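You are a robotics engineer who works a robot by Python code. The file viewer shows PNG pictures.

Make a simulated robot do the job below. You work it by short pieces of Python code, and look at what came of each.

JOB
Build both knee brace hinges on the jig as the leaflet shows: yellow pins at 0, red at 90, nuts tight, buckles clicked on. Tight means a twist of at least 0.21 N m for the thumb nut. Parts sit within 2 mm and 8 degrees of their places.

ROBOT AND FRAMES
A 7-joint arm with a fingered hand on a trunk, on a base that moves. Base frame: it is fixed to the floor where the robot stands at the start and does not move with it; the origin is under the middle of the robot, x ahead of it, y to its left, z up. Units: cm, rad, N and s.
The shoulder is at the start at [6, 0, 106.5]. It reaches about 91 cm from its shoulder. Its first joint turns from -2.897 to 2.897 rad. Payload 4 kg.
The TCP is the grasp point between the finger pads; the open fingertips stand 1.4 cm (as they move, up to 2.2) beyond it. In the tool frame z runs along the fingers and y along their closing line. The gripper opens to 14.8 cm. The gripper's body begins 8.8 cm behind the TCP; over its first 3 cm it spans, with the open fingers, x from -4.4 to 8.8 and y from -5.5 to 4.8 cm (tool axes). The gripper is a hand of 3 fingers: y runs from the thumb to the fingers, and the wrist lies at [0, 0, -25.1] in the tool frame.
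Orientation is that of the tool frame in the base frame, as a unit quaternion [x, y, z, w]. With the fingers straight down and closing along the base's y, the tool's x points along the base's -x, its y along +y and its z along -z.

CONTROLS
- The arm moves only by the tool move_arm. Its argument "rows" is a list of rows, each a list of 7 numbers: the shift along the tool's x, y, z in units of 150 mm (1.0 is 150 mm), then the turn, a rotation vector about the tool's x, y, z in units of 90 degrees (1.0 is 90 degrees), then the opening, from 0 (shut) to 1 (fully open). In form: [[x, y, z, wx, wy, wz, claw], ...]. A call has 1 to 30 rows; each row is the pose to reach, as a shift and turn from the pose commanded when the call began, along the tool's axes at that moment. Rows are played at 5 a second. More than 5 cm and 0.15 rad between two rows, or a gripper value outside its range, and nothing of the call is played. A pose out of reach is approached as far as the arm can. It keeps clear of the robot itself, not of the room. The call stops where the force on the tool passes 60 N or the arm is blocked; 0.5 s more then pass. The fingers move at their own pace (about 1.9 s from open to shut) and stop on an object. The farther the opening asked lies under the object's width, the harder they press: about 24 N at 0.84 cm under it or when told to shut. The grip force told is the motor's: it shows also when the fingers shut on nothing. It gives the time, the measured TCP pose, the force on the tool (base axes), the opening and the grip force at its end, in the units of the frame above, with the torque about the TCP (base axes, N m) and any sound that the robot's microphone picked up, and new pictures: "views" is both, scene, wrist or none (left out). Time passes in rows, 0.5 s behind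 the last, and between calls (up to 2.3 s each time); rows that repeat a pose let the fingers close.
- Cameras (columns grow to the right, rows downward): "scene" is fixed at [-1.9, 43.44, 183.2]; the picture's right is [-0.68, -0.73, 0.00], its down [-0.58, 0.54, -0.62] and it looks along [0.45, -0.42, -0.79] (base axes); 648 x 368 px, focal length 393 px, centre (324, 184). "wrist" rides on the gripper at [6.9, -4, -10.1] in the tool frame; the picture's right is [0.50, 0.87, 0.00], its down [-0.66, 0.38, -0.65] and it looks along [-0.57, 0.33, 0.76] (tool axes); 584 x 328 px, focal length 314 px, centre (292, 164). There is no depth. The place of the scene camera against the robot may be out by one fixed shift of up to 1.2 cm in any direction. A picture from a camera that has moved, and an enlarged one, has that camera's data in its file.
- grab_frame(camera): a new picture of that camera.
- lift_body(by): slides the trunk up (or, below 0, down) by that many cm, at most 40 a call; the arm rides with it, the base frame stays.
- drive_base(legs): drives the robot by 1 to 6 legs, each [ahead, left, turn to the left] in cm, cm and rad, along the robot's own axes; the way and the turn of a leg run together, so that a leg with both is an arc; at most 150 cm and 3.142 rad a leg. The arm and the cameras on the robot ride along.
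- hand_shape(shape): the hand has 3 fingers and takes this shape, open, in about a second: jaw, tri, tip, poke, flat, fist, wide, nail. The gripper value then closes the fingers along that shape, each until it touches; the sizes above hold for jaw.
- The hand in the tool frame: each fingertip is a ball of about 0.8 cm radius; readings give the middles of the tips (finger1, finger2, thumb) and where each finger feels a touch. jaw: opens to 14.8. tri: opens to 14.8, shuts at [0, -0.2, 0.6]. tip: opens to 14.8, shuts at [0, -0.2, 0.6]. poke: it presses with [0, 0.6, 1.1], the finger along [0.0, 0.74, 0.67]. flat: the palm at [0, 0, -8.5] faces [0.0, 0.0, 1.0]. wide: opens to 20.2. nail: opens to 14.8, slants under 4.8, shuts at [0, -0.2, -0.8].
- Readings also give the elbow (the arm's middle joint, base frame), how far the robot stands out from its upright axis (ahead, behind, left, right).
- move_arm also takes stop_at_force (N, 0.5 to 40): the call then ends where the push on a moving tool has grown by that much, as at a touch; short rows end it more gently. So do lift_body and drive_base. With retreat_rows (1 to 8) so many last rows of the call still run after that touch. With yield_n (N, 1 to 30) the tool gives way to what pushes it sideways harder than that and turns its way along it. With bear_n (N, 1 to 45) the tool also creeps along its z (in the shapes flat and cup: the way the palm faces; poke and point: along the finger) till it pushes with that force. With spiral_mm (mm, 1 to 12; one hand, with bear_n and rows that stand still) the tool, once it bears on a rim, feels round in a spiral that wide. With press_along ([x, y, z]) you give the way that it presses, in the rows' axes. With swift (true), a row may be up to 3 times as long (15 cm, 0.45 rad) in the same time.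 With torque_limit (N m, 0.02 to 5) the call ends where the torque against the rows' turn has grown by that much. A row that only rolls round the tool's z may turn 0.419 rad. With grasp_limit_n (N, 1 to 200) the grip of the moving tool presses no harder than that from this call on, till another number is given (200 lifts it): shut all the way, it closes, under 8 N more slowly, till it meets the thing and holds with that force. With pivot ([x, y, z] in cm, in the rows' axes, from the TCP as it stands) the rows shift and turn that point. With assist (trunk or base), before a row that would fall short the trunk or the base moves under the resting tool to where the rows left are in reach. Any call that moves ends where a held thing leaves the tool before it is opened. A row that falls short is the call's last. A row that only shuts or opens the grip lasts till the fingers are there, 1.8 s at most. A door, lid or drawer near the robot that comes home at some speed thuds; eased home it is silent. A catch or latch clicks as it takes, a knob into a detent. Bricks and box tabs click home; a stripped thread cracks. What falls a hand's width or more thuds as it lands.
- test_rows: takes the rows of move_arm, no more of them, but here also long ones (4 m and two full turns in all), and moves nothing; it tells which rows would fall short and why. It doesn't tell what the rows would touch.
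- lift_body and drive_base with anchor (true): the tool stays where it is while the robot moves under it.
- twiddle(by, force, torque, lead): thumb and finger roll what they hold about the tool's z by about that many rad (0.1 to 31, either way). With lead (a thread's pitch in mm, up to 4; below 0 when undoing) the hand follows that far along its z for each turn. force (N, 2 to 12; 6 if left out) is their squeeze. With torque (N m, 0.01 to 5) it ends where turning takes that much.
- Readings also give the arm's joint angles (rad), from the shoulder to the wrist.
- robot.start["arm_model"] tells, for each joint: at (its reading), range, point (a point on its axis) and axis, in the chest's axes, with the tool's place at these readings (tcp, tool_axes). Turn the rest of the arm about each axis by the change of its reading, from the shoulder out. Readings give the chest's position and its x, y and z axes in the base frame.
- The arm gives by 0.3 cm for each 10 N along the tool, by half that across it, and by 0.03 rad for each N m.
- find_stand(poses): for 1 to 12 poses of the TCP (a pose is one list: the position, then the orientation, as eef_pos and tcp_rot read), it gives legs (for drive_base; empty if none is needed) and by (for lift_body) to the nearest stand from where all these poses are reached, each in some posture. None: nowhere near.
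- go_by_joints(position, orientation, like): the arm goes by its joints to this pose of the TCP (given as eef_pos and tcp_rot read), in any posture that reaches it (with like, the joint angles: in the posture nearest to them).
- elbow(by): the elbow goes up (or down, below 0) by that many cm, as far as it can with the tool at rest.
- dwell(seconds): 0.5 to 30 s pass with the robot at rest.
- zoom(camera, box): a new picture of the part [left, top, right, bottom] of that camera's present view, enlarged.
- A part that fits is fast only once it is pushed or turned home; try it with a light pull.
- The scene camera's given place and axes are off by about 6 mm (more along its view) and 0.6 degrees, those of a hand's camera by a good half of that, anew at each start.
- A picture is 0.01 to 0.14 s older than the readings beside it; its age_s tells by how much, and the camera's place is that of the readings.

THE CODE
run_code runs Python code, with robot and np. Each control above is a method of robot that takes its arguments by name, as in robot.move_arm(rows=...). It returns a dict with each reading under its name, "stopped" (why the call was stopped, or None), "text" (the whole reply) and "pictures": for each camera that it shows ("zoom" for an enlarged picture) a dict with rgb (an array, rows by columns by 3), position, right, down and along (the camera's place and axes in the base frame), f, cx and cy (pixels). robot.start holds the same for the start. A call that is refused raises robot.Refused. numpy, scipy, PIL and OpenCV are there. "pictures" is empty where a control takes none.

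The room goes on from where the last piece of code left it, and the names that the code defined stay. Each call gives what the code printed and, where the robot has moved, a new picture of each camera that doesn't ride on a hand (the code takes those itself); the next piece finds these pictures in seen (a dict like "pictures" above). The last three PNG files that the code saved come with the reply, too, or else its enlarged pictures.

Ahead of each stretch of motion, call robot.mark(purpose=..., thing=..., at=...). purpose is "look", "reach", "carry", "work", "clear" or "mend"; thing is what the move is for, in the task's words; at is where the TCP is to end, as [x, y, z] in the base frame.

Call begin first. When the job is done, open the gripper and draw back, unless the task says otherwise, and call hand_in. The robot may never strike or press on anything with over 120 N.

Request:
begin()

```text
The code runs in /workdir/runs/start0.
clock: 0.0
eef_pos: [18.36, -26.68, 110.61]
tcp_rot: [0.0, 1.0, 0.0, 0.0]
wrist_force: [0.0, 0.1, -0.2]
wrist_torque: [0.02, -0.01, 0.01]
grip_width: 14.77
gripper_force: 0.0
shape: jaw
fingertips: [[7.09, 4.1, 0.59], [-7.1, 4.09, 0.64], [-0.05, -8.18, 0.67]]
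joint angles: [-0.175, -0.447, -0.972, 2.011, -0.37, 1.407, -2.255]
elbow: [-5.79, -5.23, 137.56]
trunk travel left (down, up): [-50.0, 9.0]
robot x, y, heading: [-0.02, -0.05, 0.003]
stands out: [26.6, 28.5, 32.4, 35.8]
chest position: [0.06, -0.05, 106.51]
chest axes: [[1.0, 0.0, 0.0001], [0.0, 1.0, 0.0], [-0.0001, 0.0, 1.0]]
at 0 s; pictures: scene
```

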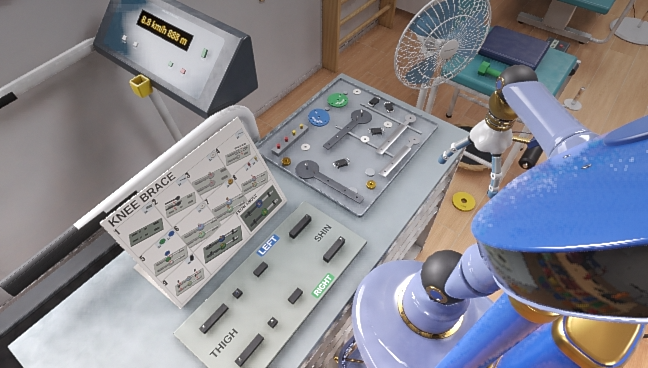

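```python
import numpy as np, json
from PIL import Image
print(robot.start.keys())
print(robot.start['arm_model'])
p=robot.start['pictures']['scene']; print({k:v for k,v in p.items() if k!='rgb'})
def zs(cam,box,name):
    r=robot.zoom(camera=cam,box=box)
    z=r['pictures']['zoom']; Image.fromarray(z['rgb']).save(name); 
    print(name,z['rgb'].shape,{k:v for k,v in z.items() if k!='rgb'})
    return z
zl=zs('scene',[95,110,295,310],'leaf.png')
zt=zs('scene',[255,65,445,225],'tray.png')
zj=zs('scene',[170,195,375,368],'jig.png')
```

```text
dict_keys(['stopped', 'text', 'clock', 'eef_pos', 'tcp_rot', 'wrist_force', 'wrist_torque', 'grip_width', 'gripper_force', 'shape', 'fingertips', 'joint angles', 'elbow', 'trunk travel left (down, up)', 'robot x, y, heading', 'stands out', 'chest position', 'chest axes', 'pictures', 'arm_model'])
{'at': [-0.17401, -0.44733, -0.97145, 2.01097, -0.37053, 1.40656, -2.25584], 'range': [[-2.86234, 2.86234], [-1.46608, 2.05949], [-2.56563, 2.56563], [0.03491, 2.56563], [-2.86234, 2.86234], [-2.00713, 2.00713], [-3.00197, 3.00197]], 'point': [[6.01, 0.0, -16.17], [6.01, 0.0, 0.02], [1.7, -0.76, 9.12], [-5.98, -5.17, 31.26], [1.52, -13.0, 32.92], [18.32, -26.73, 29.33], [18.32, -26.73, 22.33]], 'axis': [[-0.0001, 0.0, -1.0], [-0.1731, 0.9849, 0.0], [-0.426, -0.0749, 0.9016], [0.6356, 0.6844, 0.3572], [0.764, -0.6242, -0.1635], [0.6327, 0.7744, 0.0], [0.0, -0.0001, -1.0]], 'slides': [False, False, False, False, False, False, False], 'tcp': [18.32, -26.73, 4.26], 'tool_axes': [[-1.0, 0.0001, 0.0], [0.0001, 1.0, -0.0001], [0.0, -0.0001, -1.0]]}
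{'position': array([ -1.9 ,  43.44, 183.2 ]), 'right': array([-0.6801, -0.7332,  0.    ]), 'down': array([-0.5768,  0.5351, -0.6172]), 'along': array([ 0.4525, -0.4198, -0.7868]), 'f': 393.1, 'cx': 324.0, 'cy': 184.0, 'age_s': 0.091}
leaf.png (368, 648, 3) {'position': array([ -1.9 ,  43.44, 183.2 ]), 'right': array([-0.6801, -0.7332,  0.    ]), 'down': array([-0.5768,  0.5351, -0.6172]), 'along': array([ 0.4525, -0.4198, -0.7868]), 'f': 723.4, 'cx': 561.4, 'cy': 136.2, 'age_s': 0.091}
tray.png (368, 648, 3) {'position': array([ -1.9 ,  43.44, 183.2 ]), 'right': array([-0.6801, -0.7332,  0.    ]), 'down': array([-0.5768,  0.5351, -0.6172]), 'along': array([ 0.4525, -0.4198, -0.7868]), 'f': 904.2, 'cx': 264.2, 'cy': 273.7, 'age_s': 0.091}
jig.png (368, 648, 3) {'position': array([ -1.9 ,  43.44, 183.2 ]), 'right': array([-0.6801, -0.7332,  0.    ]), 'down': array([-0.5768,  0.5351, -0.6172]), 'along': array([ 0.4525, -0.4198, -0.7868]), 'f': 836.3, 'cx': 433.5, 'cy': -23.4, 'age_s': 0.091}
at 0 s; pictures: leaf.png, tray.png, jig.png
```

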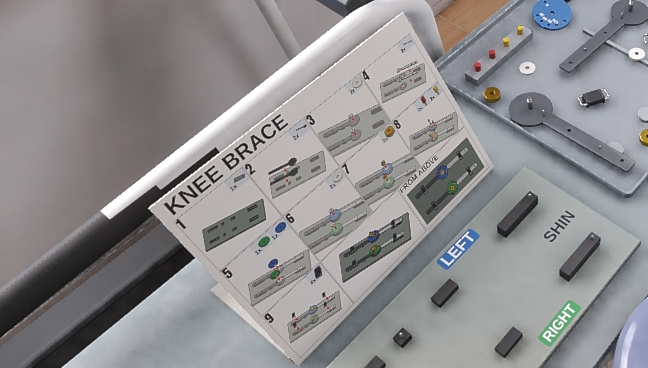

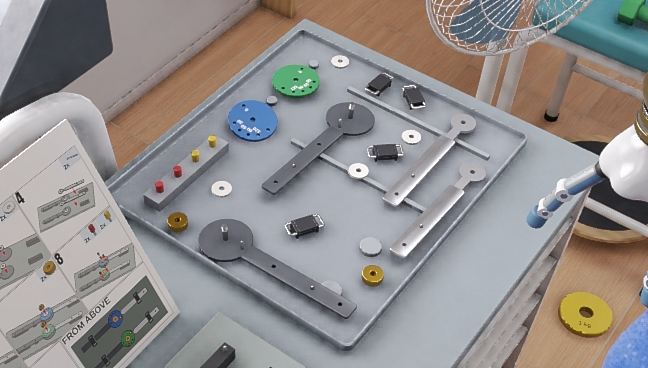

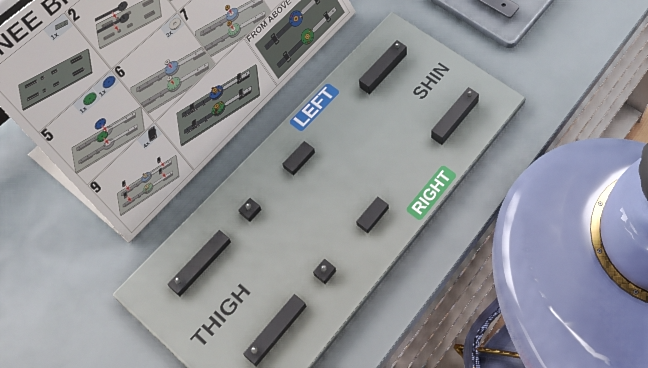

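```python
import cv2
def mosaic(cam,x0,y0,x1,y1,S=6,base=None):
    # stitched S-times picture
    W,H=(648,368) if cam=='scene' else (584,328)
    bw,bh=W/S,H/S
    out=np.zeros((int((y1-y0)*S),int((x1-x0)*S),3),np.uint8)
    b=robot.grab_frame(camera=cam)['pictures'][cam]
    xs=np.arange(x0,x1,bw-2); ys=np.arange(y0,y1,bh-2)
    for y in ys:
        for x in xs:
            xx=min(x,W-bw); yy=min(y,H-bh)
            z=robot.zoom(camera=cam,box=[float(xx),float(yy),float(xx+bw),float(yy+bh)])['pictures']['zoom']
            s=z['f']/b['f']
            # u_zoom=(u-cx)*s+zcx ; out=(u-x0)*S
            k=S/s
            M=np.array([[k,0,(b['cx']-x0)*S-k*z['cx']],[0,k,(b['cy']-y0)*S-k*z['cy']]])
            w=cv2.warpAffine(z['rgb'],M,(out.shape[1],out.shape[0]),flags=cv2.INTER_LINEAR)
            m=cv2.warpAffine(np.full(z['rgb'].shape[:2],255,np.uint8),M,(out.shape[1],out.shape[0]),flags=cv2.INTER_LINEAR)>=255
            out[m]=w[m]
    c=dict(b); c['rgb']=out; c['f']=b['f']*S; c['cx']=(b['cx']-x0)*S; c['cy']=(b['cy']-y0)*S
    return c
M0=mosaic('scene',90,60,450,368)
Image.fromarray(M0['rgb']).save('m0.png')
print(M0['rgb'].shape,M0['f'],M0['cx'],M0['cy'])
def z2m(z,uv,m):
    return [(uv[0]-z['cx'])/z['f']*m['f']+m['cx'],(uv[1]-z['cy'])/z['f']*m['f']+m['cy']]
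src=np.float32([z2m(zl,q,M0) for q in [(149,206),(404,12),(493,172),(301,362)]])
Hh=cv2.getPerspectiveTransform(src,np.float32([[20,20],[1580,20],[1580,1120],[20,1120]]))
L=cv2.warpPerspective(M0['rgb'],Hh,(1600,1140),flags=cv2.INTER_CUBIC)
Image.fromarray(L).save('leaf_r.png')
```

```text
(1848, 2160, 3) 2358.6000000000004 1404.0 744.0
at 0 s; pictures: leaf_r.png
```

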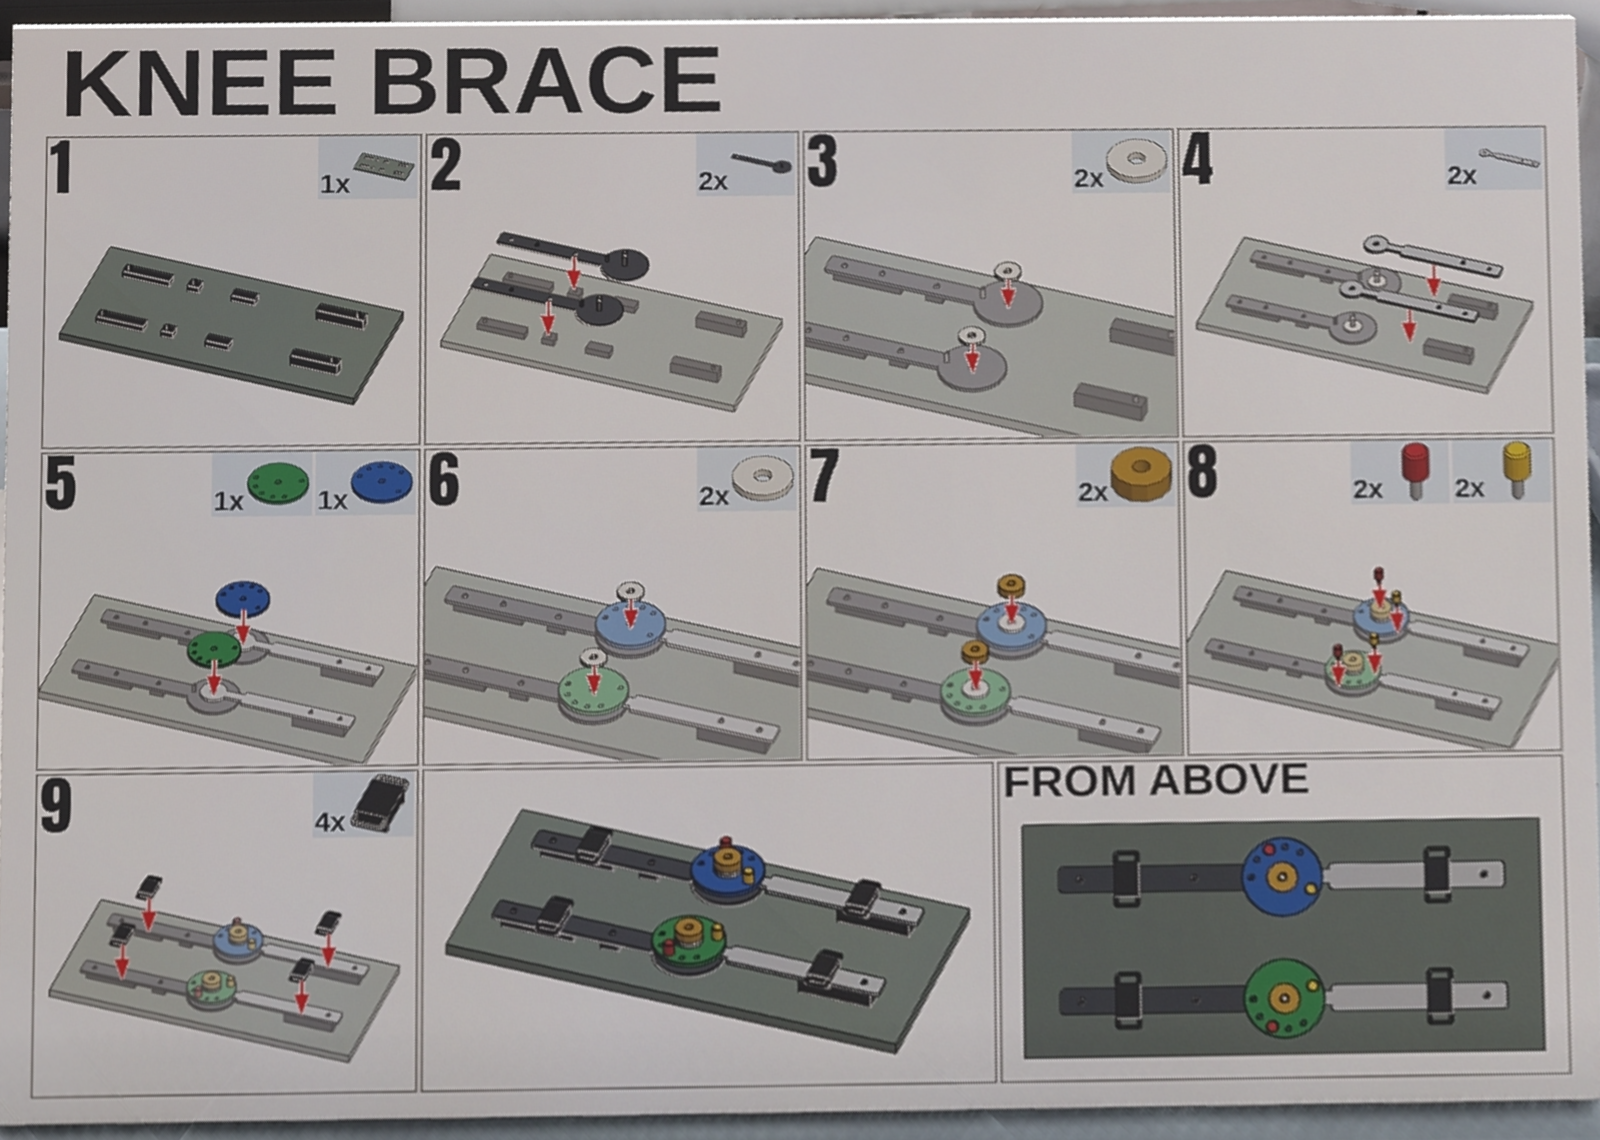

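```python
im=M0['rgb']
Image.fromarray(im[40:1020,980:2140]).resize((1740,1470),Image.BICUBIC).save('a.png')
Image.fromarray(im[800:1848,480:1720]).save('b.png')
Image.fromarray(L[760:1100,420:1580]).resize((2320,680),Image.BICUBIC).save('c.png')
```

```text
at 0 s; pictures: a.png, b.png
```

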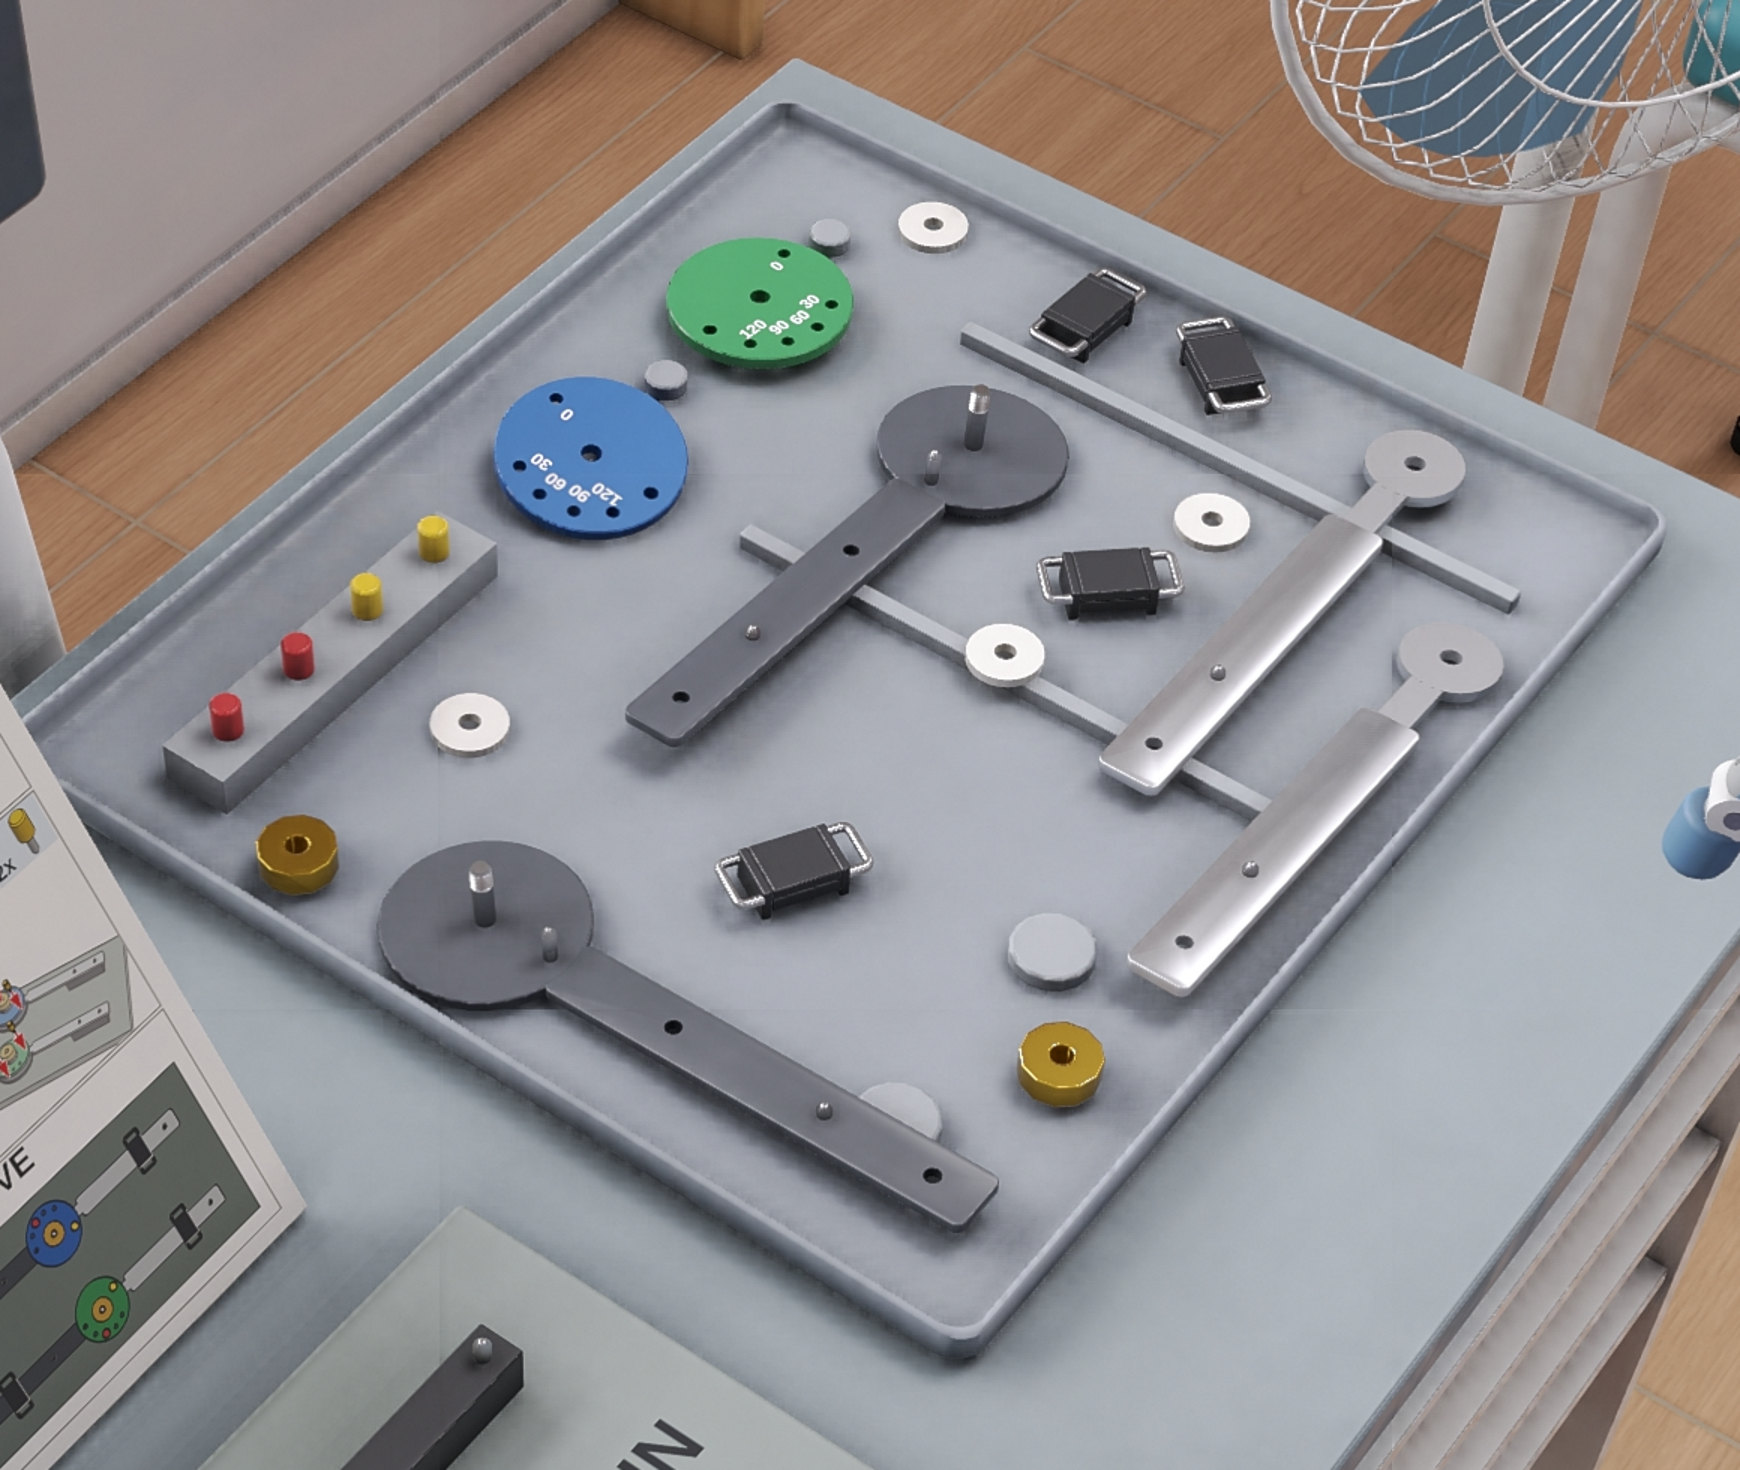

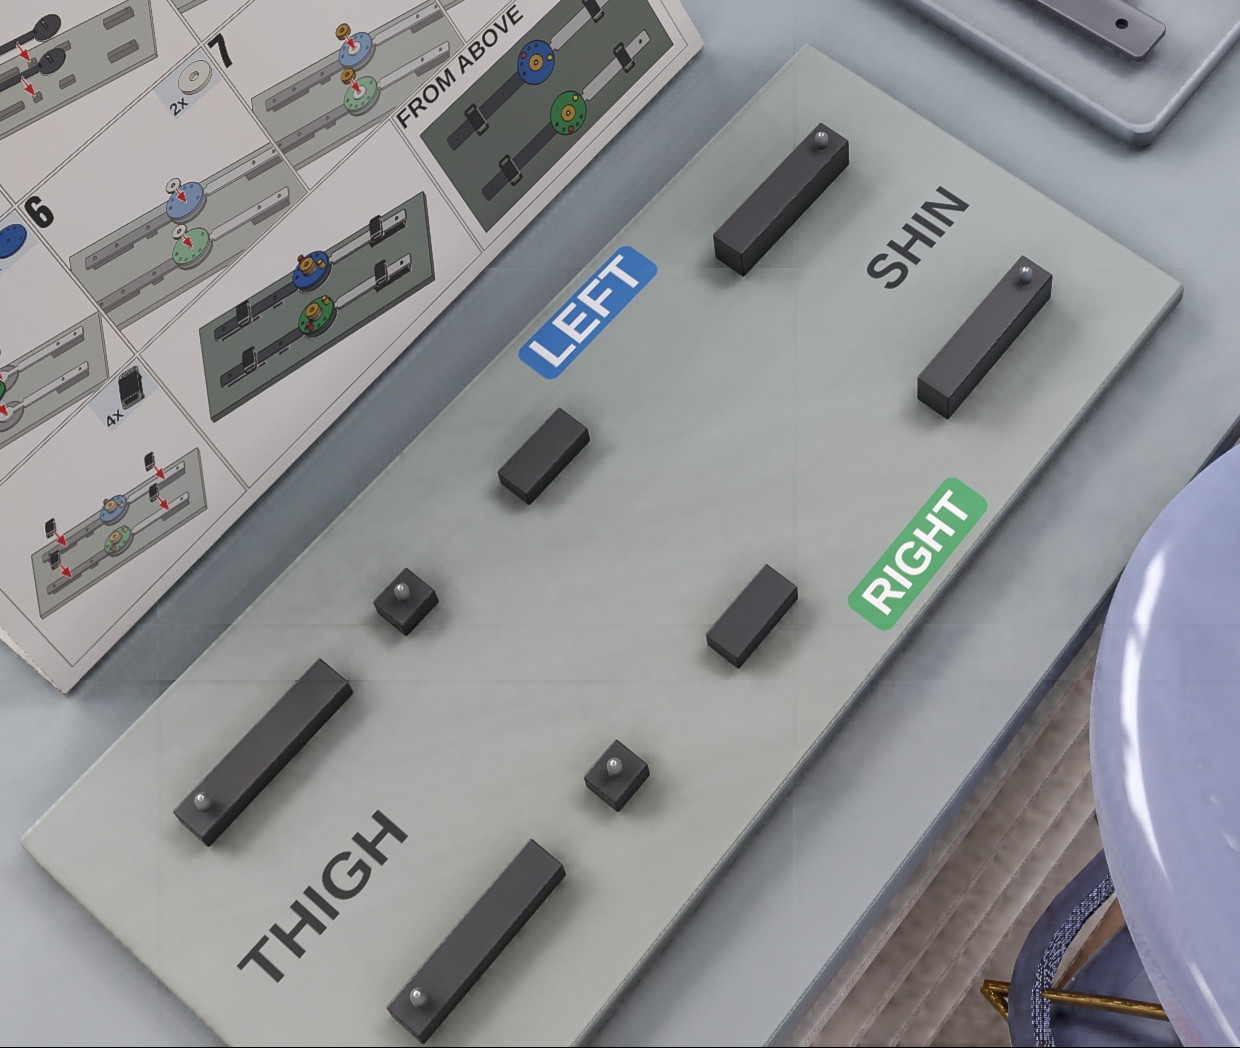

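View /workdir/runs/start0/c.png

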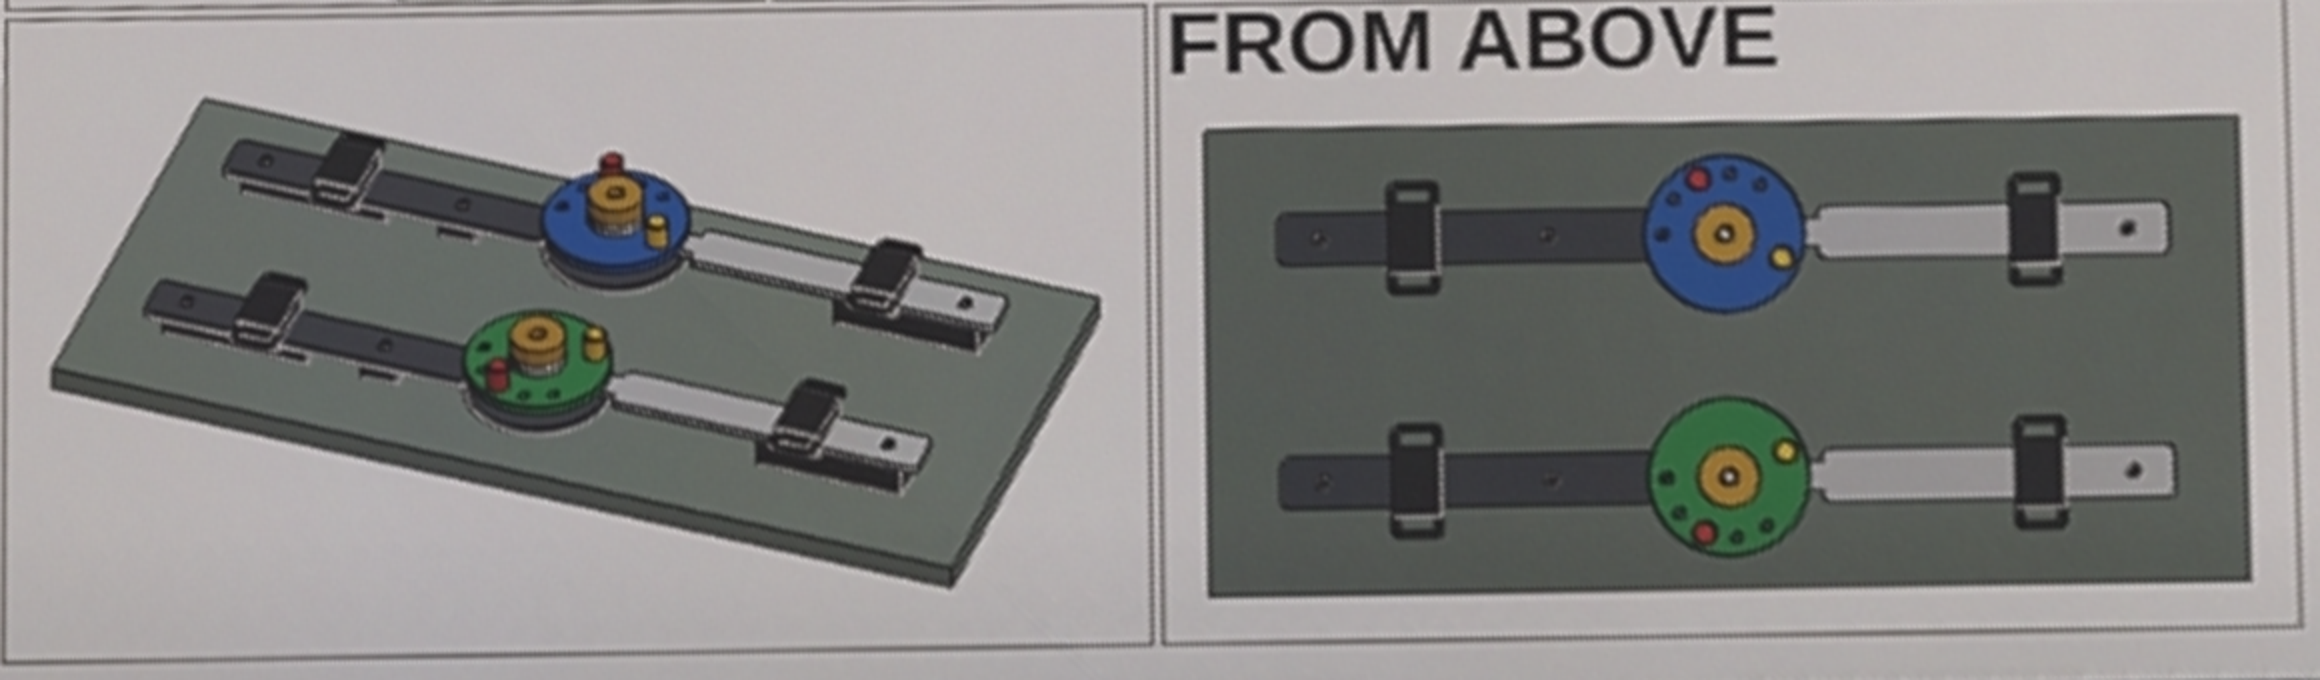

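```python
r=robot.grab_frame(camera='wrist')
w=r['pictures']['wrist']; print({k:v for k,v in w.items() if k!='rgb'})
Image.fromarray(w['rgb']).resize((1168,656),Image.BICUBIC).save('w.png')
print(r['text'])
print([m for m in dir(robot) if not m.startswith('_')])
```

```text
{'position': array([ 11.41, -30.67, 120.82]), 'right': array([-0.5   ,  0.8661, -0.0013]), 'down': array([0.6544, 0.3787, 0.6544]), 'along': array([ 0.5672,  0.3263, -0.7562]), 'f': 313.8, 'cx': 292.0, 'cy': 164.0, 'age_s': 0.021}
taken
['Refused', 'start']
at 0 s; pictures: w.png
```

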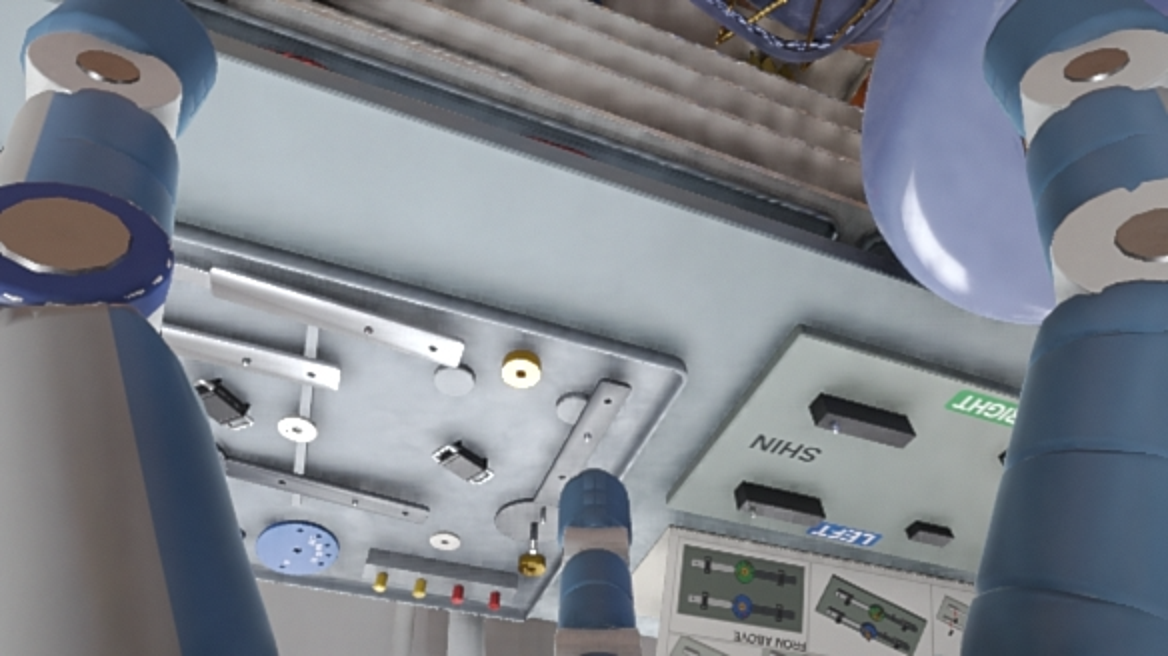

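```python
W0=mosaic('wrist',80,120,520,328,S=4)
Image.fromarray(W0['rgb']).save('w.png')
print(W0['rgb'].shape)
```

```text
(832, 1760, 3)
at 0 s; pictures: w.png
```

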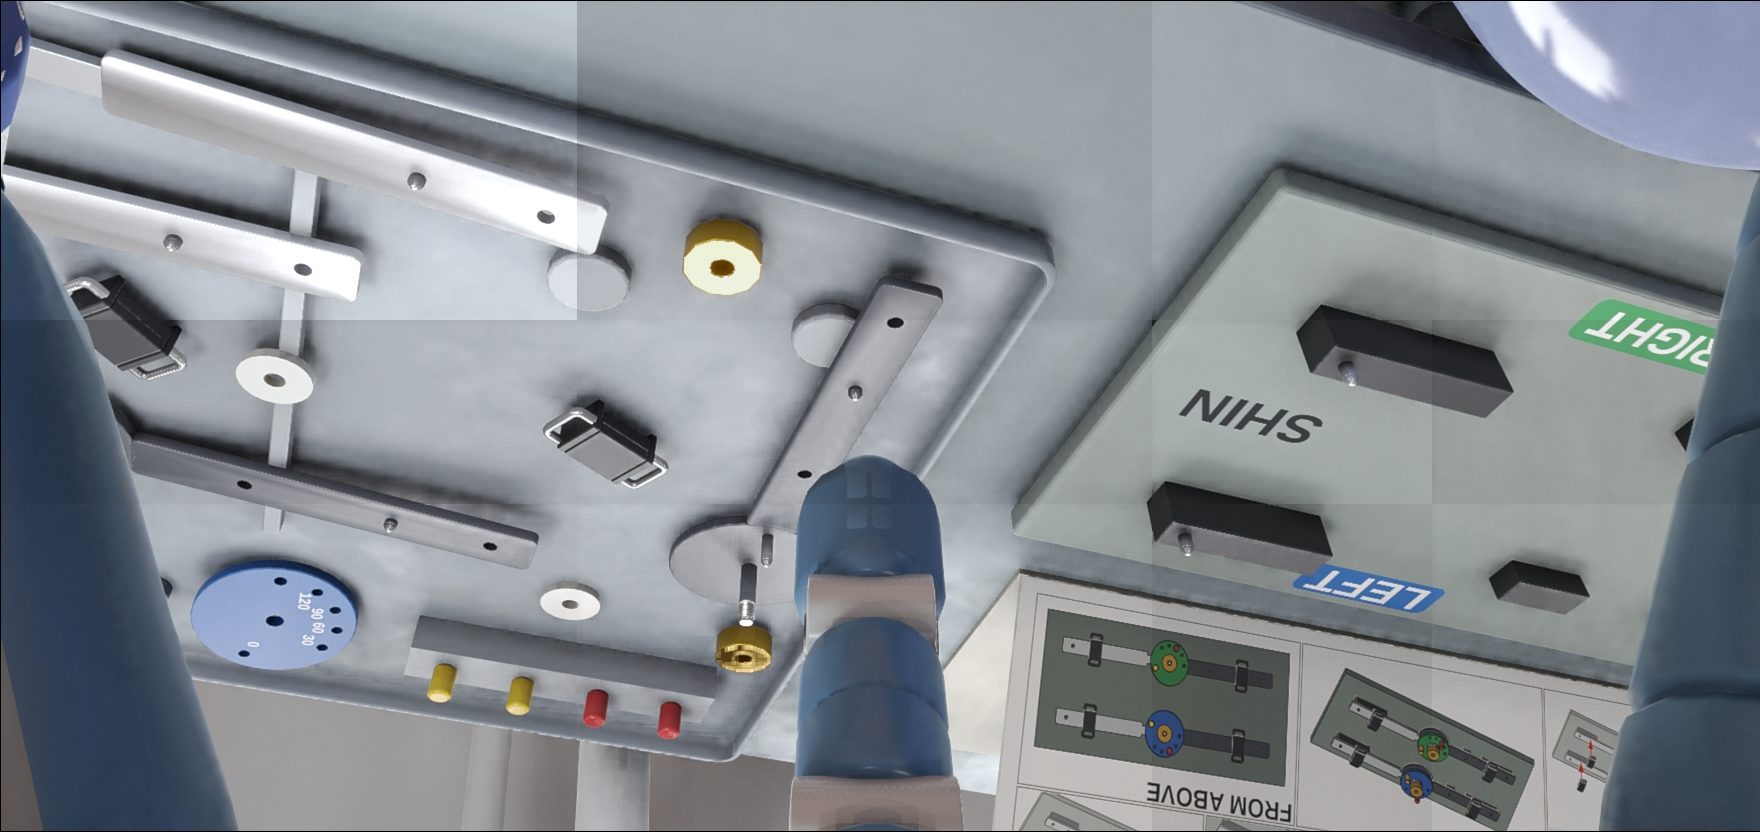

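```python
lib=r'''
import numpy as np, cv2
from PIL import Image
from scipy.spatial.transform import Rotation as Rot, Slerp
from scipy.optimize import least_squares
np.set_printoptions(precision=3,suppress=True,linewidth=150)
def camR(c):
    R=np.array([c['right'],c['down'],c['along']],float).T
    u,s,vt=np.linalg.svd(R); return u@vt
def corr(c,x):
    R=camR(c); d=dict(c); d['position']=np.array(c['position'])+R@x[3:6]
    R2=R@Rot.from_rotvec(x[:3]).as_matrix()
    d['right'],d['down'],d['along']=R2.T
    if len(x)>6: d['f']=c['f']*(1+x[6])
    return d
def proj(c,P):
    R=np.array([c['right'],c['down'],c['along']])
    q=(np.asarray(P,float)-c['position'])@R.T
    return np.stack([c['cx']+c['f']*q[...,0]/q[...,2],c['cy']+c['f']*q[...,1]/q[...,2]],-1)
def ray(c,uv):
    uv=np.asarray(uv,float)
    d=((uv[...,0:1]-c['cx'])/c['f'])*c['right']+((uv[...,1:2]-c['cy'])/c['f'])*c['down']+c['along']
    return d/np.linalg.norm(d,axis=-1,keepdims=True)
def hit(c,uv,z):
    d=ray(c,uv); t=(z-c['position'][2])/d[...,2:3]
    return c['position']+t*d
def tri(obs):
    A=np.zeros((3,3));b=np.zeros(3)
    for c,uv in obs:
        d=ray(c,uv);M=np.eye(3)-np.outer(d,d);A+=M;b+=M@c['position']
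    return np.linalg.solve(A,b)
def blob(img,uv,r,dark=True):
    g=img.astype(float).mean(2) if img.ndim==3 else img.astype(float)
    u,v=uv
    for it in range(3):
        x0,y0=int(round(u))-r,int(round(v))-r
        p=g[y0:y0+2*r+1,x0:x0+2*r+1]
        yy,xx=np.mgrid[-r:r+1,-r:r+1]; rr=np.hypot(xx,yy)
        bg=np.median(p[(rr>r-1.5)&(rr<=r)])
        d=(bg-p) if dark else (p-bg)
        d[rr>r]=0
        top=np.percentile(d[rr<r*0.45],50)
        w=np.clip((d/top-0.3)/0.4,0,1)
        u=x0+r+(w*xx).sum()/w.sum(); v=y0+r+(w*yy).sum()/w.sum()
    return np.array([u,v])
def ortho(c,x0,x1,y0,y1,z,k=40):
    # top view: up = +x, right = -y
    X=x1-np.arange(int((x1-x0)*k))/k; Y=y1-np.arange(int((y1-y0)*k))/k
    P=np.stack(np.broadcast_arrays(X[:,None],Y[None,:],z),-1)
    uv=proj(c,P).astype(np.float32)
    return cv2.remap(c['rgb'],uv[...,0],uv[...,1],cv2.INTER_CUBIC)
def grid(im,x0,x1,y0,y1,k,step=5,col=(255,255,0)):
    im=im.copy()
    for x in np.arange(np.ceil(x0/step)*step,x1,step):
        v=int(round((x1-x)*k)); cv2.line(im,(0,v),(12,v),col,1); cv2.putText(im,'%g'%x,(14,v+4),0,0.45,col,1)
    for y in np.arange(np.ceil(y0/step)*step,y1,step):
        u=int(round((y1-y)*k)); cv2.line(im,(u,0),(u,12),col,1); cv2.putText(im,'%g'%y,(u-10,26),0,0.45,col,1)
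    return im
def save(im,name='o.png',s=1):
    if s!=1: im=cv2.resize(im,None,fx=s,fy=s,interpolation=cv2.INTER_CUBIC if s>1 else cv2.INTER_AREA)
    Image.fromarray(im).save(name)
'''
open('lib.py','w').write(lib); exec(lib)
A=lambda x,y:np.array([x/1.5+980,y/1.5+40]); B=lambda x,y:np.array([x+480.,y+800.])
V={'S0':('scene',M0),'W0':('wrist',W0)}
OBS=[]
pairs={'sAh':(A(1185,941),(546,216)),'sBh':(A(1153,743),(303,269)),'tAe':(A(932,1175),(895,322)),'tAm':(A(673,1027),(804,474)),
'tBe':(A(681,697),(490,546)),'tBm':(A(851,550),(244,485)),'w1':(A(1005,652),(274,380)),'w2':(A(469,722),(570,604)),
'bc':(A(591,452),(275,621)),'b0':(A(556,398),(244,653)),'b30':(A(519,465),(322,647)),'b60':(A(539,493),(337,630)),'b90':(A(573,511),(336,610)),'b120':(A(613,512),(317,592)),'bd':(A(651,492),(280,581))}
for n,(a,b) in pairs.items():
    rr=13 if n[0] in 'w' else 10
    a2=blob(M0['rgb'],a,rr); b2=blob(W0['rgb'],b,rr+3 if n[0]!='b' else 10)
    OBS+= [('S0',n,a2,0.7),('W0',n,b2,0.7)]
    print(n,a2-a,b2-np.array(b),tri([(M0,a2),(W0,b2)]))
man={'n1':(A(1062,1054),(722,267)),'n2':(A(297,845),(743,658)),
'sR1':(B(1023,256),(1311,372)),'sR2':(B(1052,275),(1335,345)),'sR3':(B(946,396),(1513,390)),'sR4':(B(917,377),(1490,417)),
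'sL1':(B(821,123),(1153,541)),'sL2':(B(849,141),(1172,521)),'sL3':(B(741,253),(1332,553)),
'hL1':(B(560,408),(1507,597)),'hL2':(B(589,427),(1520,580)),'hL3':(B(528,489),(1589,594)),'hL4':(B(498,469),(1573,613))}
for n,(a,b) in man.items():
    OBS+= [('S0',n,a,1.5),('W0',n,np.array(b,float),1.5)]
    print(n,tri([(M0,a),(W0,b)]))
```

```text
sAh [-0.841  0.206] [-0.669  0.967] [ 43.432 -24.89   87.866]
sBh [ 0.155 -0.027] [-0.552  0.201] [ 50.984 -31.739  87.293]
tAe [-0.052  0.013] [-0.138  0.324] [ 42.212 -11.085  87.765]
tAm [-0.219 -0.284] [ 0.299 -0.126] [52.929 -9.235 87.461]
tBe [-0.362 -0.499] [-0.333  0.024] [ 63.758 -19.718  88.36 ]
tBm [-0.359 -0.342] [-0.025 -0.567] [ 65.668 -30.557  87.561]
w1 [-0.376 -0.717] [ 0.142 -0.11 ] [ 57.977 -31.115  87.353]
w2 [ 0.009 -0.624] [-0.563  0.284] [ 69.117 -13.957  86.95 ]
bc [ 0.056 -0.181] [-0.7   -0.516] [ 76.294 -26.662  87.851]
b0 [-0.27  -0.456] [-0.347  0.254] [ 79.107 -27.322  88.463]
b30 [0.028 0.055] [-0.361  0.148] [ 77.522 -23.947  87.978]
b60 [-0.129  0.275] [-0.625 -0.101] [ 76.064 -23.677  87.647]
b90 [ 0.064 -0.452] [-1.117 -0.167] [ 74.654 -24.209  87.385]
b120 [-0.627 -0.307] [-0.144 -0.006] [ 73.7   -25.402  87.231]
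bd [-0.493  0.269] [ 0.007 -0.283] [ 73.472 -27.236  87.267]
n1 [ 42.934 -18.187  87.578]
n2 [67.811 -4.718 88.04 ]
sR1 [34.946  2.812 89.859]
sR2 [33.362  2.517 89.836]
sR3 [31.984 10.235 89.939]
sR4 [33.478 10.596 90.071]
sL1 [46.731  4.798 89.888]
sL2 [45.072  4.499 89.915]
sL3 [43.645 12.222 89.963]
hL1 [43.105 22.893 89.387]
hL2 [41.755 22.434 89.22 ]
hL3 [41.059 26.169 89.286]
hL4 [42.5   26.622 89.481]
at 0 s; pictures: none, as the robot has not moved
```

```python
lib2=r'''
def run_ba(V,OBS,cons=None,init=None,verbose=True,vsig=(0.0007,0.03)):
    names=sorted({o[1] for o in OBS}); wv=[v for v in V if V[v][0]=='wrist' and any(o[0]==v for o in OBS)]
    idx={n:i for i,n in enumerate(names)}; vi={v:i for i,v in enumerate(wv)}
    P0=[]
    for n in names:
        ob=[(V[o[0]][1],o[2]) for o in OBS if o[1]==n]
        if init and n in init: P0.append(init[n])
        elif len(ob)>1: P0.append(tri(ob))
        else: P0.append(hit(ob[0][0],ob[0][1],88.))
    nv=len(wv)
    x0=np.r_[np.zeros(12+6*nv),np.ravel(P0)]
    byv={}
    for o in OBS: byv.setdefault(o[0],[]).append(o)
    byv={v:(np.array([idx[o[1]] for o in l]),np.array([o[2] for o in l],float),np.array([o[3] for o in l],float)) for v,l in byv.items()}
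    def cams(x):
        return {v:(corr(V[v][1],x[:6]) if V[v][0]=='scene' else corr(V[v][1],x[6:12]+x[12+6*vi[v]:18+6*vi[v]])) for v in byv}
    def res(x):
        P=x[12+6*nv:].reshape(-1,3); C=cams(x); r=[]
        for v,(ii,uv,s) in byv.items(): r.append(((proj(C[v],P[ii])-uv)/s[:,None]).ravel())
        r.append(x[:3]/0.008); r.append(x[3:6]/0.9); r.append(x[6:9]/0.005); r.append(x[9:12]/0.3)
        r.append((x[12:12+6*nv].reshape(-1,6)/np.array([vsig[0]]*3+[vsig[1]]*3)).ravel())
        if cons: r.append(np.array(cons({n:P[i] for n,i in idx.items()}),float))
        return np.concatenate(r)
    s=least_squares(res,x0,x_scale='jac',loss='soft_l1',f_scale=2.0)
    x=s.x; P={n:x[12+6*nv:].reshape(-1,3)[i] for n,i in idx.items()}
    cov=np.linalg.pinv(s.jac.T@s.jac); sd=np.sqrt(np.diag(cov))
    SD={n:sd[12+6*nv:].reshape(-1,3)[i] for n,i in idx.items()}
    C=cams(x)
    if verbose:
        print('cost',s.cost,'nobs',len(OBS)); print('scene',x[:6]*[1e3,1e3,1e3,1,1,1],sd[:6]*[1e3,1e3,1e3,1,1,1]); print('wrist',x[6:12]*[1e3,1e3,1e3,1,1,1],sd[6:12]*[1e3,1e3,1e3,1,1,1])
        for o in OBS:
            e=proj(C[o[0]],P[o[1]])-o[2]
            if np.linalg.norm(e)>2.5*o[3]: print(' res',o[0],o[1],e)
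    return dict(xs=x[:6],xw=x[6:12],P=P,SD=SD,C=C,xv={v:x[12+6*i:18+6*i] for v,i in vi.items()})
def level(P,ns,s=0.02):
    ns=[n for n in ns if n in P]
    if len(ns)<2: return []
    m=np.mean([P[n][2] for n in ns]); return [(P[n][2]-m)/s for n in ns]
'''
open('lib2.py','w').write(lib2); exec(lib2)
def cons(P):
    r=level(P,['bc','b0','b30','b60','b90','b120','bd'],0.03)+level(P,['sR1','sR2','sR3','sR4','sL1','sL2','sL3'])+level(P,['hL1','hL2','hL3','hL4'])+level(P,['n1','n2'])+level(P,['tAe','tAm'],0.1)
    return r
ba=run_ba(V,OBS,cons)
for n,p in ba['P'].items(): print(n,p,ba['SD'][n])
S=corr(robot.start['pictures']['scene'],ba['xs'])
save(grid(ortho(S,0,100,-70,80,86,8),0,100,-70,80,8,10))
```

```text
cost 102.25505656127885 nobs 56
scene [ -0.439  -2.562 -10.847   1.434   0.202  -0.259] [4.339 5.07  4.712 0.739 0.592 0.873]
wrist [ 0.617 -2.144  7.451  0.003  0.093  0.092] [3.125 4.161 4.794 0.295 0.299 0.299]
 res S0 b0 [-6.772  0.994]
 res W0 b0 [-1.015 -5.877]
 res S0 b30 [-1.767  0.572]
 res W0 b30 [-0.681 -2.519]
 res W0 b90 [0.588 1.752]
 res S0 b120 [ 2.49  -0.689]
 res W0 b120 [0.749 2.721]
 res S0 bd [ 2.261 -0.607]
 res W0 bd [0.666 2.3  ]
b0 [ 79.007 -27.741  88.011] [0.92  0.462 0.606]
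b120 [ 72.483 -25.647  87.812] [0.831 0.433 0.603]
b30 [ 76.858 -24.325  87.969] [0.878 0.446 0.602]
b60 [ 75.155 -24.003  87.899] [0.855 0.439 0.601]
b90 [ 73.556 -24.489  87.84 ] [0.839 0.434 0.601]
bc [ 75.546 -26.995  87.948] [0.863 0.445 0.602]
bd [ 72.28  -27.462  87.824] [0.828 0.436 0.603]
hL1 [42.421 22.08  89.609] [0.555 0.606 0.541]
hL2 [41.019 21.578 89.599] [0.542 0.601 0.541]
hL3 [40.363 25.313 89.602] [0.545 0.632 0.541]
hL4 [41.861 25.817 89.613] [0.56  0.638 0.541]
n1 [ 41.941 -18.553  88.373] [0.509 0.354 0.568]
n2 [66.859 -5.25  88.368] [0.762 0.454 0.569]
sAh [ 42.338 -25.094  88.817] [0.522 0.347 0.574]
sBh [ 49.836 -31.806  88.148] [0.605 0.38  0.597]
sL1 [45.858  4.058 90.405] [0.552 0.47  0.522]
sL2 [44.235  3.759 90.408] [0.538 0.466 0.522]
sL3 [42.849 11.419 90.404] [0.537 0.522 0.522]
sR1 [34.201  2.073 90.411] [0.454 0.448 0.521]
sR2 [32.635  1.776 90.411] [0.442 0.445 0.521]
sR3 [31.3    9.438 90.412] [0.446 0.504 0.521]
sR4 [32.812  9.828 90.42 ] [0.458 0.508 0.521]
tAe [ 41.28  -11.598  88.478] [0.502 0.374 0.552]
tAm [51.933 -9.755 88.038] [0.601 0.398 0.561]
tBe [ 62.746 -20.07   88.803] [0.713 0.397 0.573]
tBm [ 64.642 -30.754  88.036] [0.75  0.418 0.599]
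w1 [ 56.877 -31.251  88.015] [0.672 0.397 0.597]
w2 [ 68.158 -14.383  87.287] [0.77  0.423 0.589]
at 0 s; pictures: o.png
```

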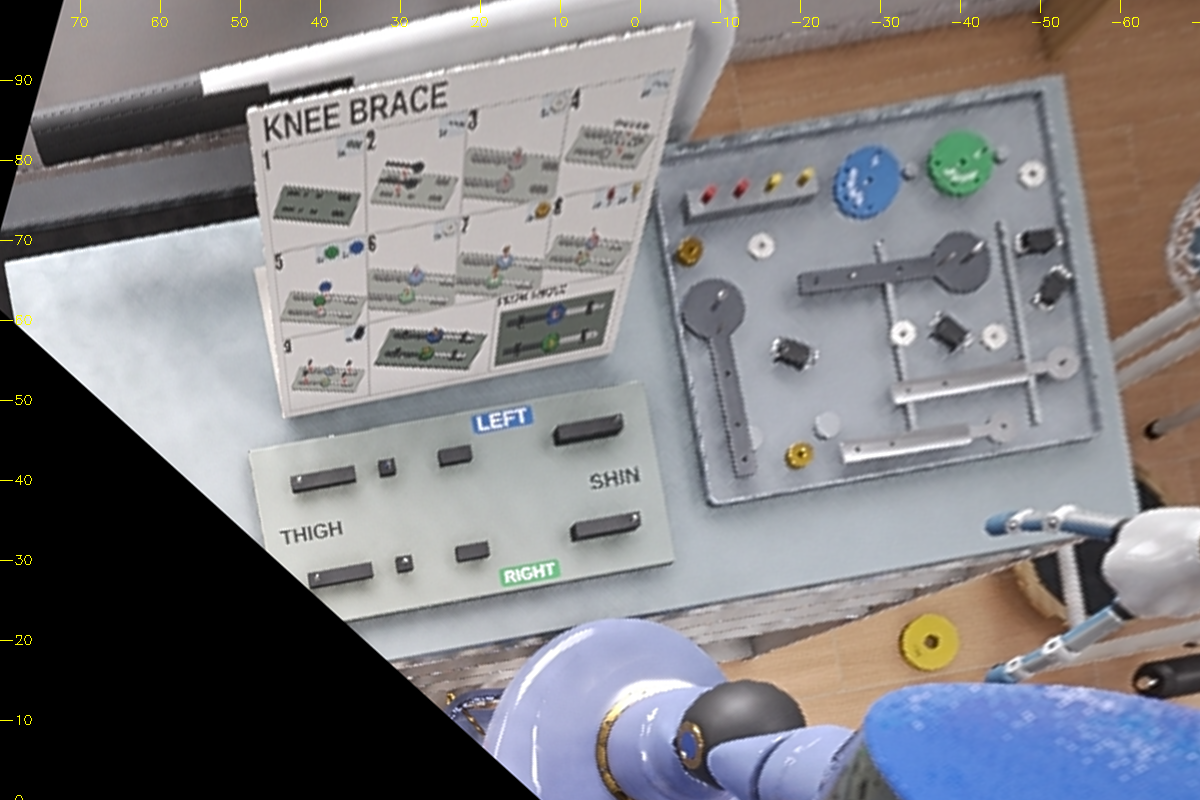

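```python
def cons(P):
    r=level(P,['sR1','sR2','sR3','sR4','sL1','sL2','sL3'])+level(P,['hL1','hL2','hL3','hL4'])+level(P,['n1','n2'])
    return r
ba=run_ba(V,OBS,cons)
for n,p in ba['P'].items(): print(n,p,ba['SD'][n])
q=[0,1,0,0]
for nm,ps in {'green':[[77,-39,88]+q],'pins':[[74,-9,91]+q,[76,-20,91]+q],'jig':[[42,23,91]+q,[29,38,91]+q,[31,20,91]+q],'all':[[77,-39,88]+q,[74,-9,91]+q,[42,23,91]+q,[41,38,91]+q]}.items():
    print(nm,robot.find_stand(poses=ps)['text'])
W1=mosaic('wrist',100,0,584,170,S=3); save(W1['rgb'],'w.png')
M1=mosaic('scene',280,150,648,368,S=3); save(M1['rgb'],'s.png')
```

```text
cost 16.825810619946886 nobs 56
scene [ 3.889 -2.483 -9.905  1.297  0.505 -0.492] [4.468 5.03  4.509 0.727 0.599 0.901]
wrist [-2.465 -5.025  4.564 -0.037  0.097  0.095] [3.163 4.466 4.351 0.297 0.3   0.299]
b0 [ 78.495 -27.701  88.937] [0.909 0.464 0.602]
b120 [ 73.007 -25.777  87.785] [0.845 0.443 0.605]
b30 [ 76.886 -24.348  88.462] [0.886 0.454 0.601]
b60 [ 75.407 -24.077  88.154] [0.869 0.449 0.602]
b90 [ 73.977 -24.599  87.917] [0.854 0.445 0.603]
bc [ 75.638 -27.035  88.365] [0.876 0.453 0.603]
bd [ 72.775 -27.594  87.834] [0.845 0.445 0.606]
hL1 [42.661 22.119 89.571] [0.559 0.62  0.548]
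hL2 [41.255 21.615 89.561] [0.546 0.615 0.548]
hL3 [40.596 25.357 89.563] [0.548 0.647 0.548]
hL4 [42.096 25.864 89.574] [0.564 0.653 0.549]
n1 [ 42.133 -18.626  88.489] [0.515 0.363 0.571]
n2 [67.155 -5.291 88.488] [0.774 0.466 0.572]
sAh [ 42.545 -25.177  88.919] [0.528 0.355 0.576]
sBh [ 50.045 -31.895  88.311] [0.614 0.389 0.598]
sL1 [46.115  4.056 90.389] [0.558 0.481 0.527]
sL2 [44.482  3.755 90.392] [0.543 0.477 0.527]
sL3 [43.087 11.431 90.387] [0.541 0.534 0.528]
sR1 [34.41   2.056 90.393] [0.457 0.456 0.527]
sR2 [32.839  1.755 90.392] [0.445 0.454 0.527]
sR3 [31.499  9.432 90.39 ] [0.448 0.513 0.527]
sR4 [33.015  9.827 90.4  ] [0.46  0.517 0.527]
tAe [ 41.489 -11.657  88.552] [0.508 0.383 0.555]
tAm [52.194 -9.805 88.108] [0.609 0.409 0.565]
tBe [ 62.988 -20.139  88.985] [0.724 0.408 0.575]
tBm [ 64.873 -30.838  88.262] [0.763 0.427 0.599]
w1 [ 57.097 -31.338  88.207] [0.682 0.406 0.597]
w2 [ 68.417 -14.444  87.479] [0.782 0.434 0.591]
green legs: [[120.0, -52.5, 0.0], [0.0, 0.0, -0.262]]
by: 0.0
pins legs: [[120.0, -52.5, 0.0], [0.0, 0.0, 1.571]]
by: 0.0
jig legs: []
by: 0.0
all legs: None
by: None
at 0 s; pictures: scene, w.png, s.png
```

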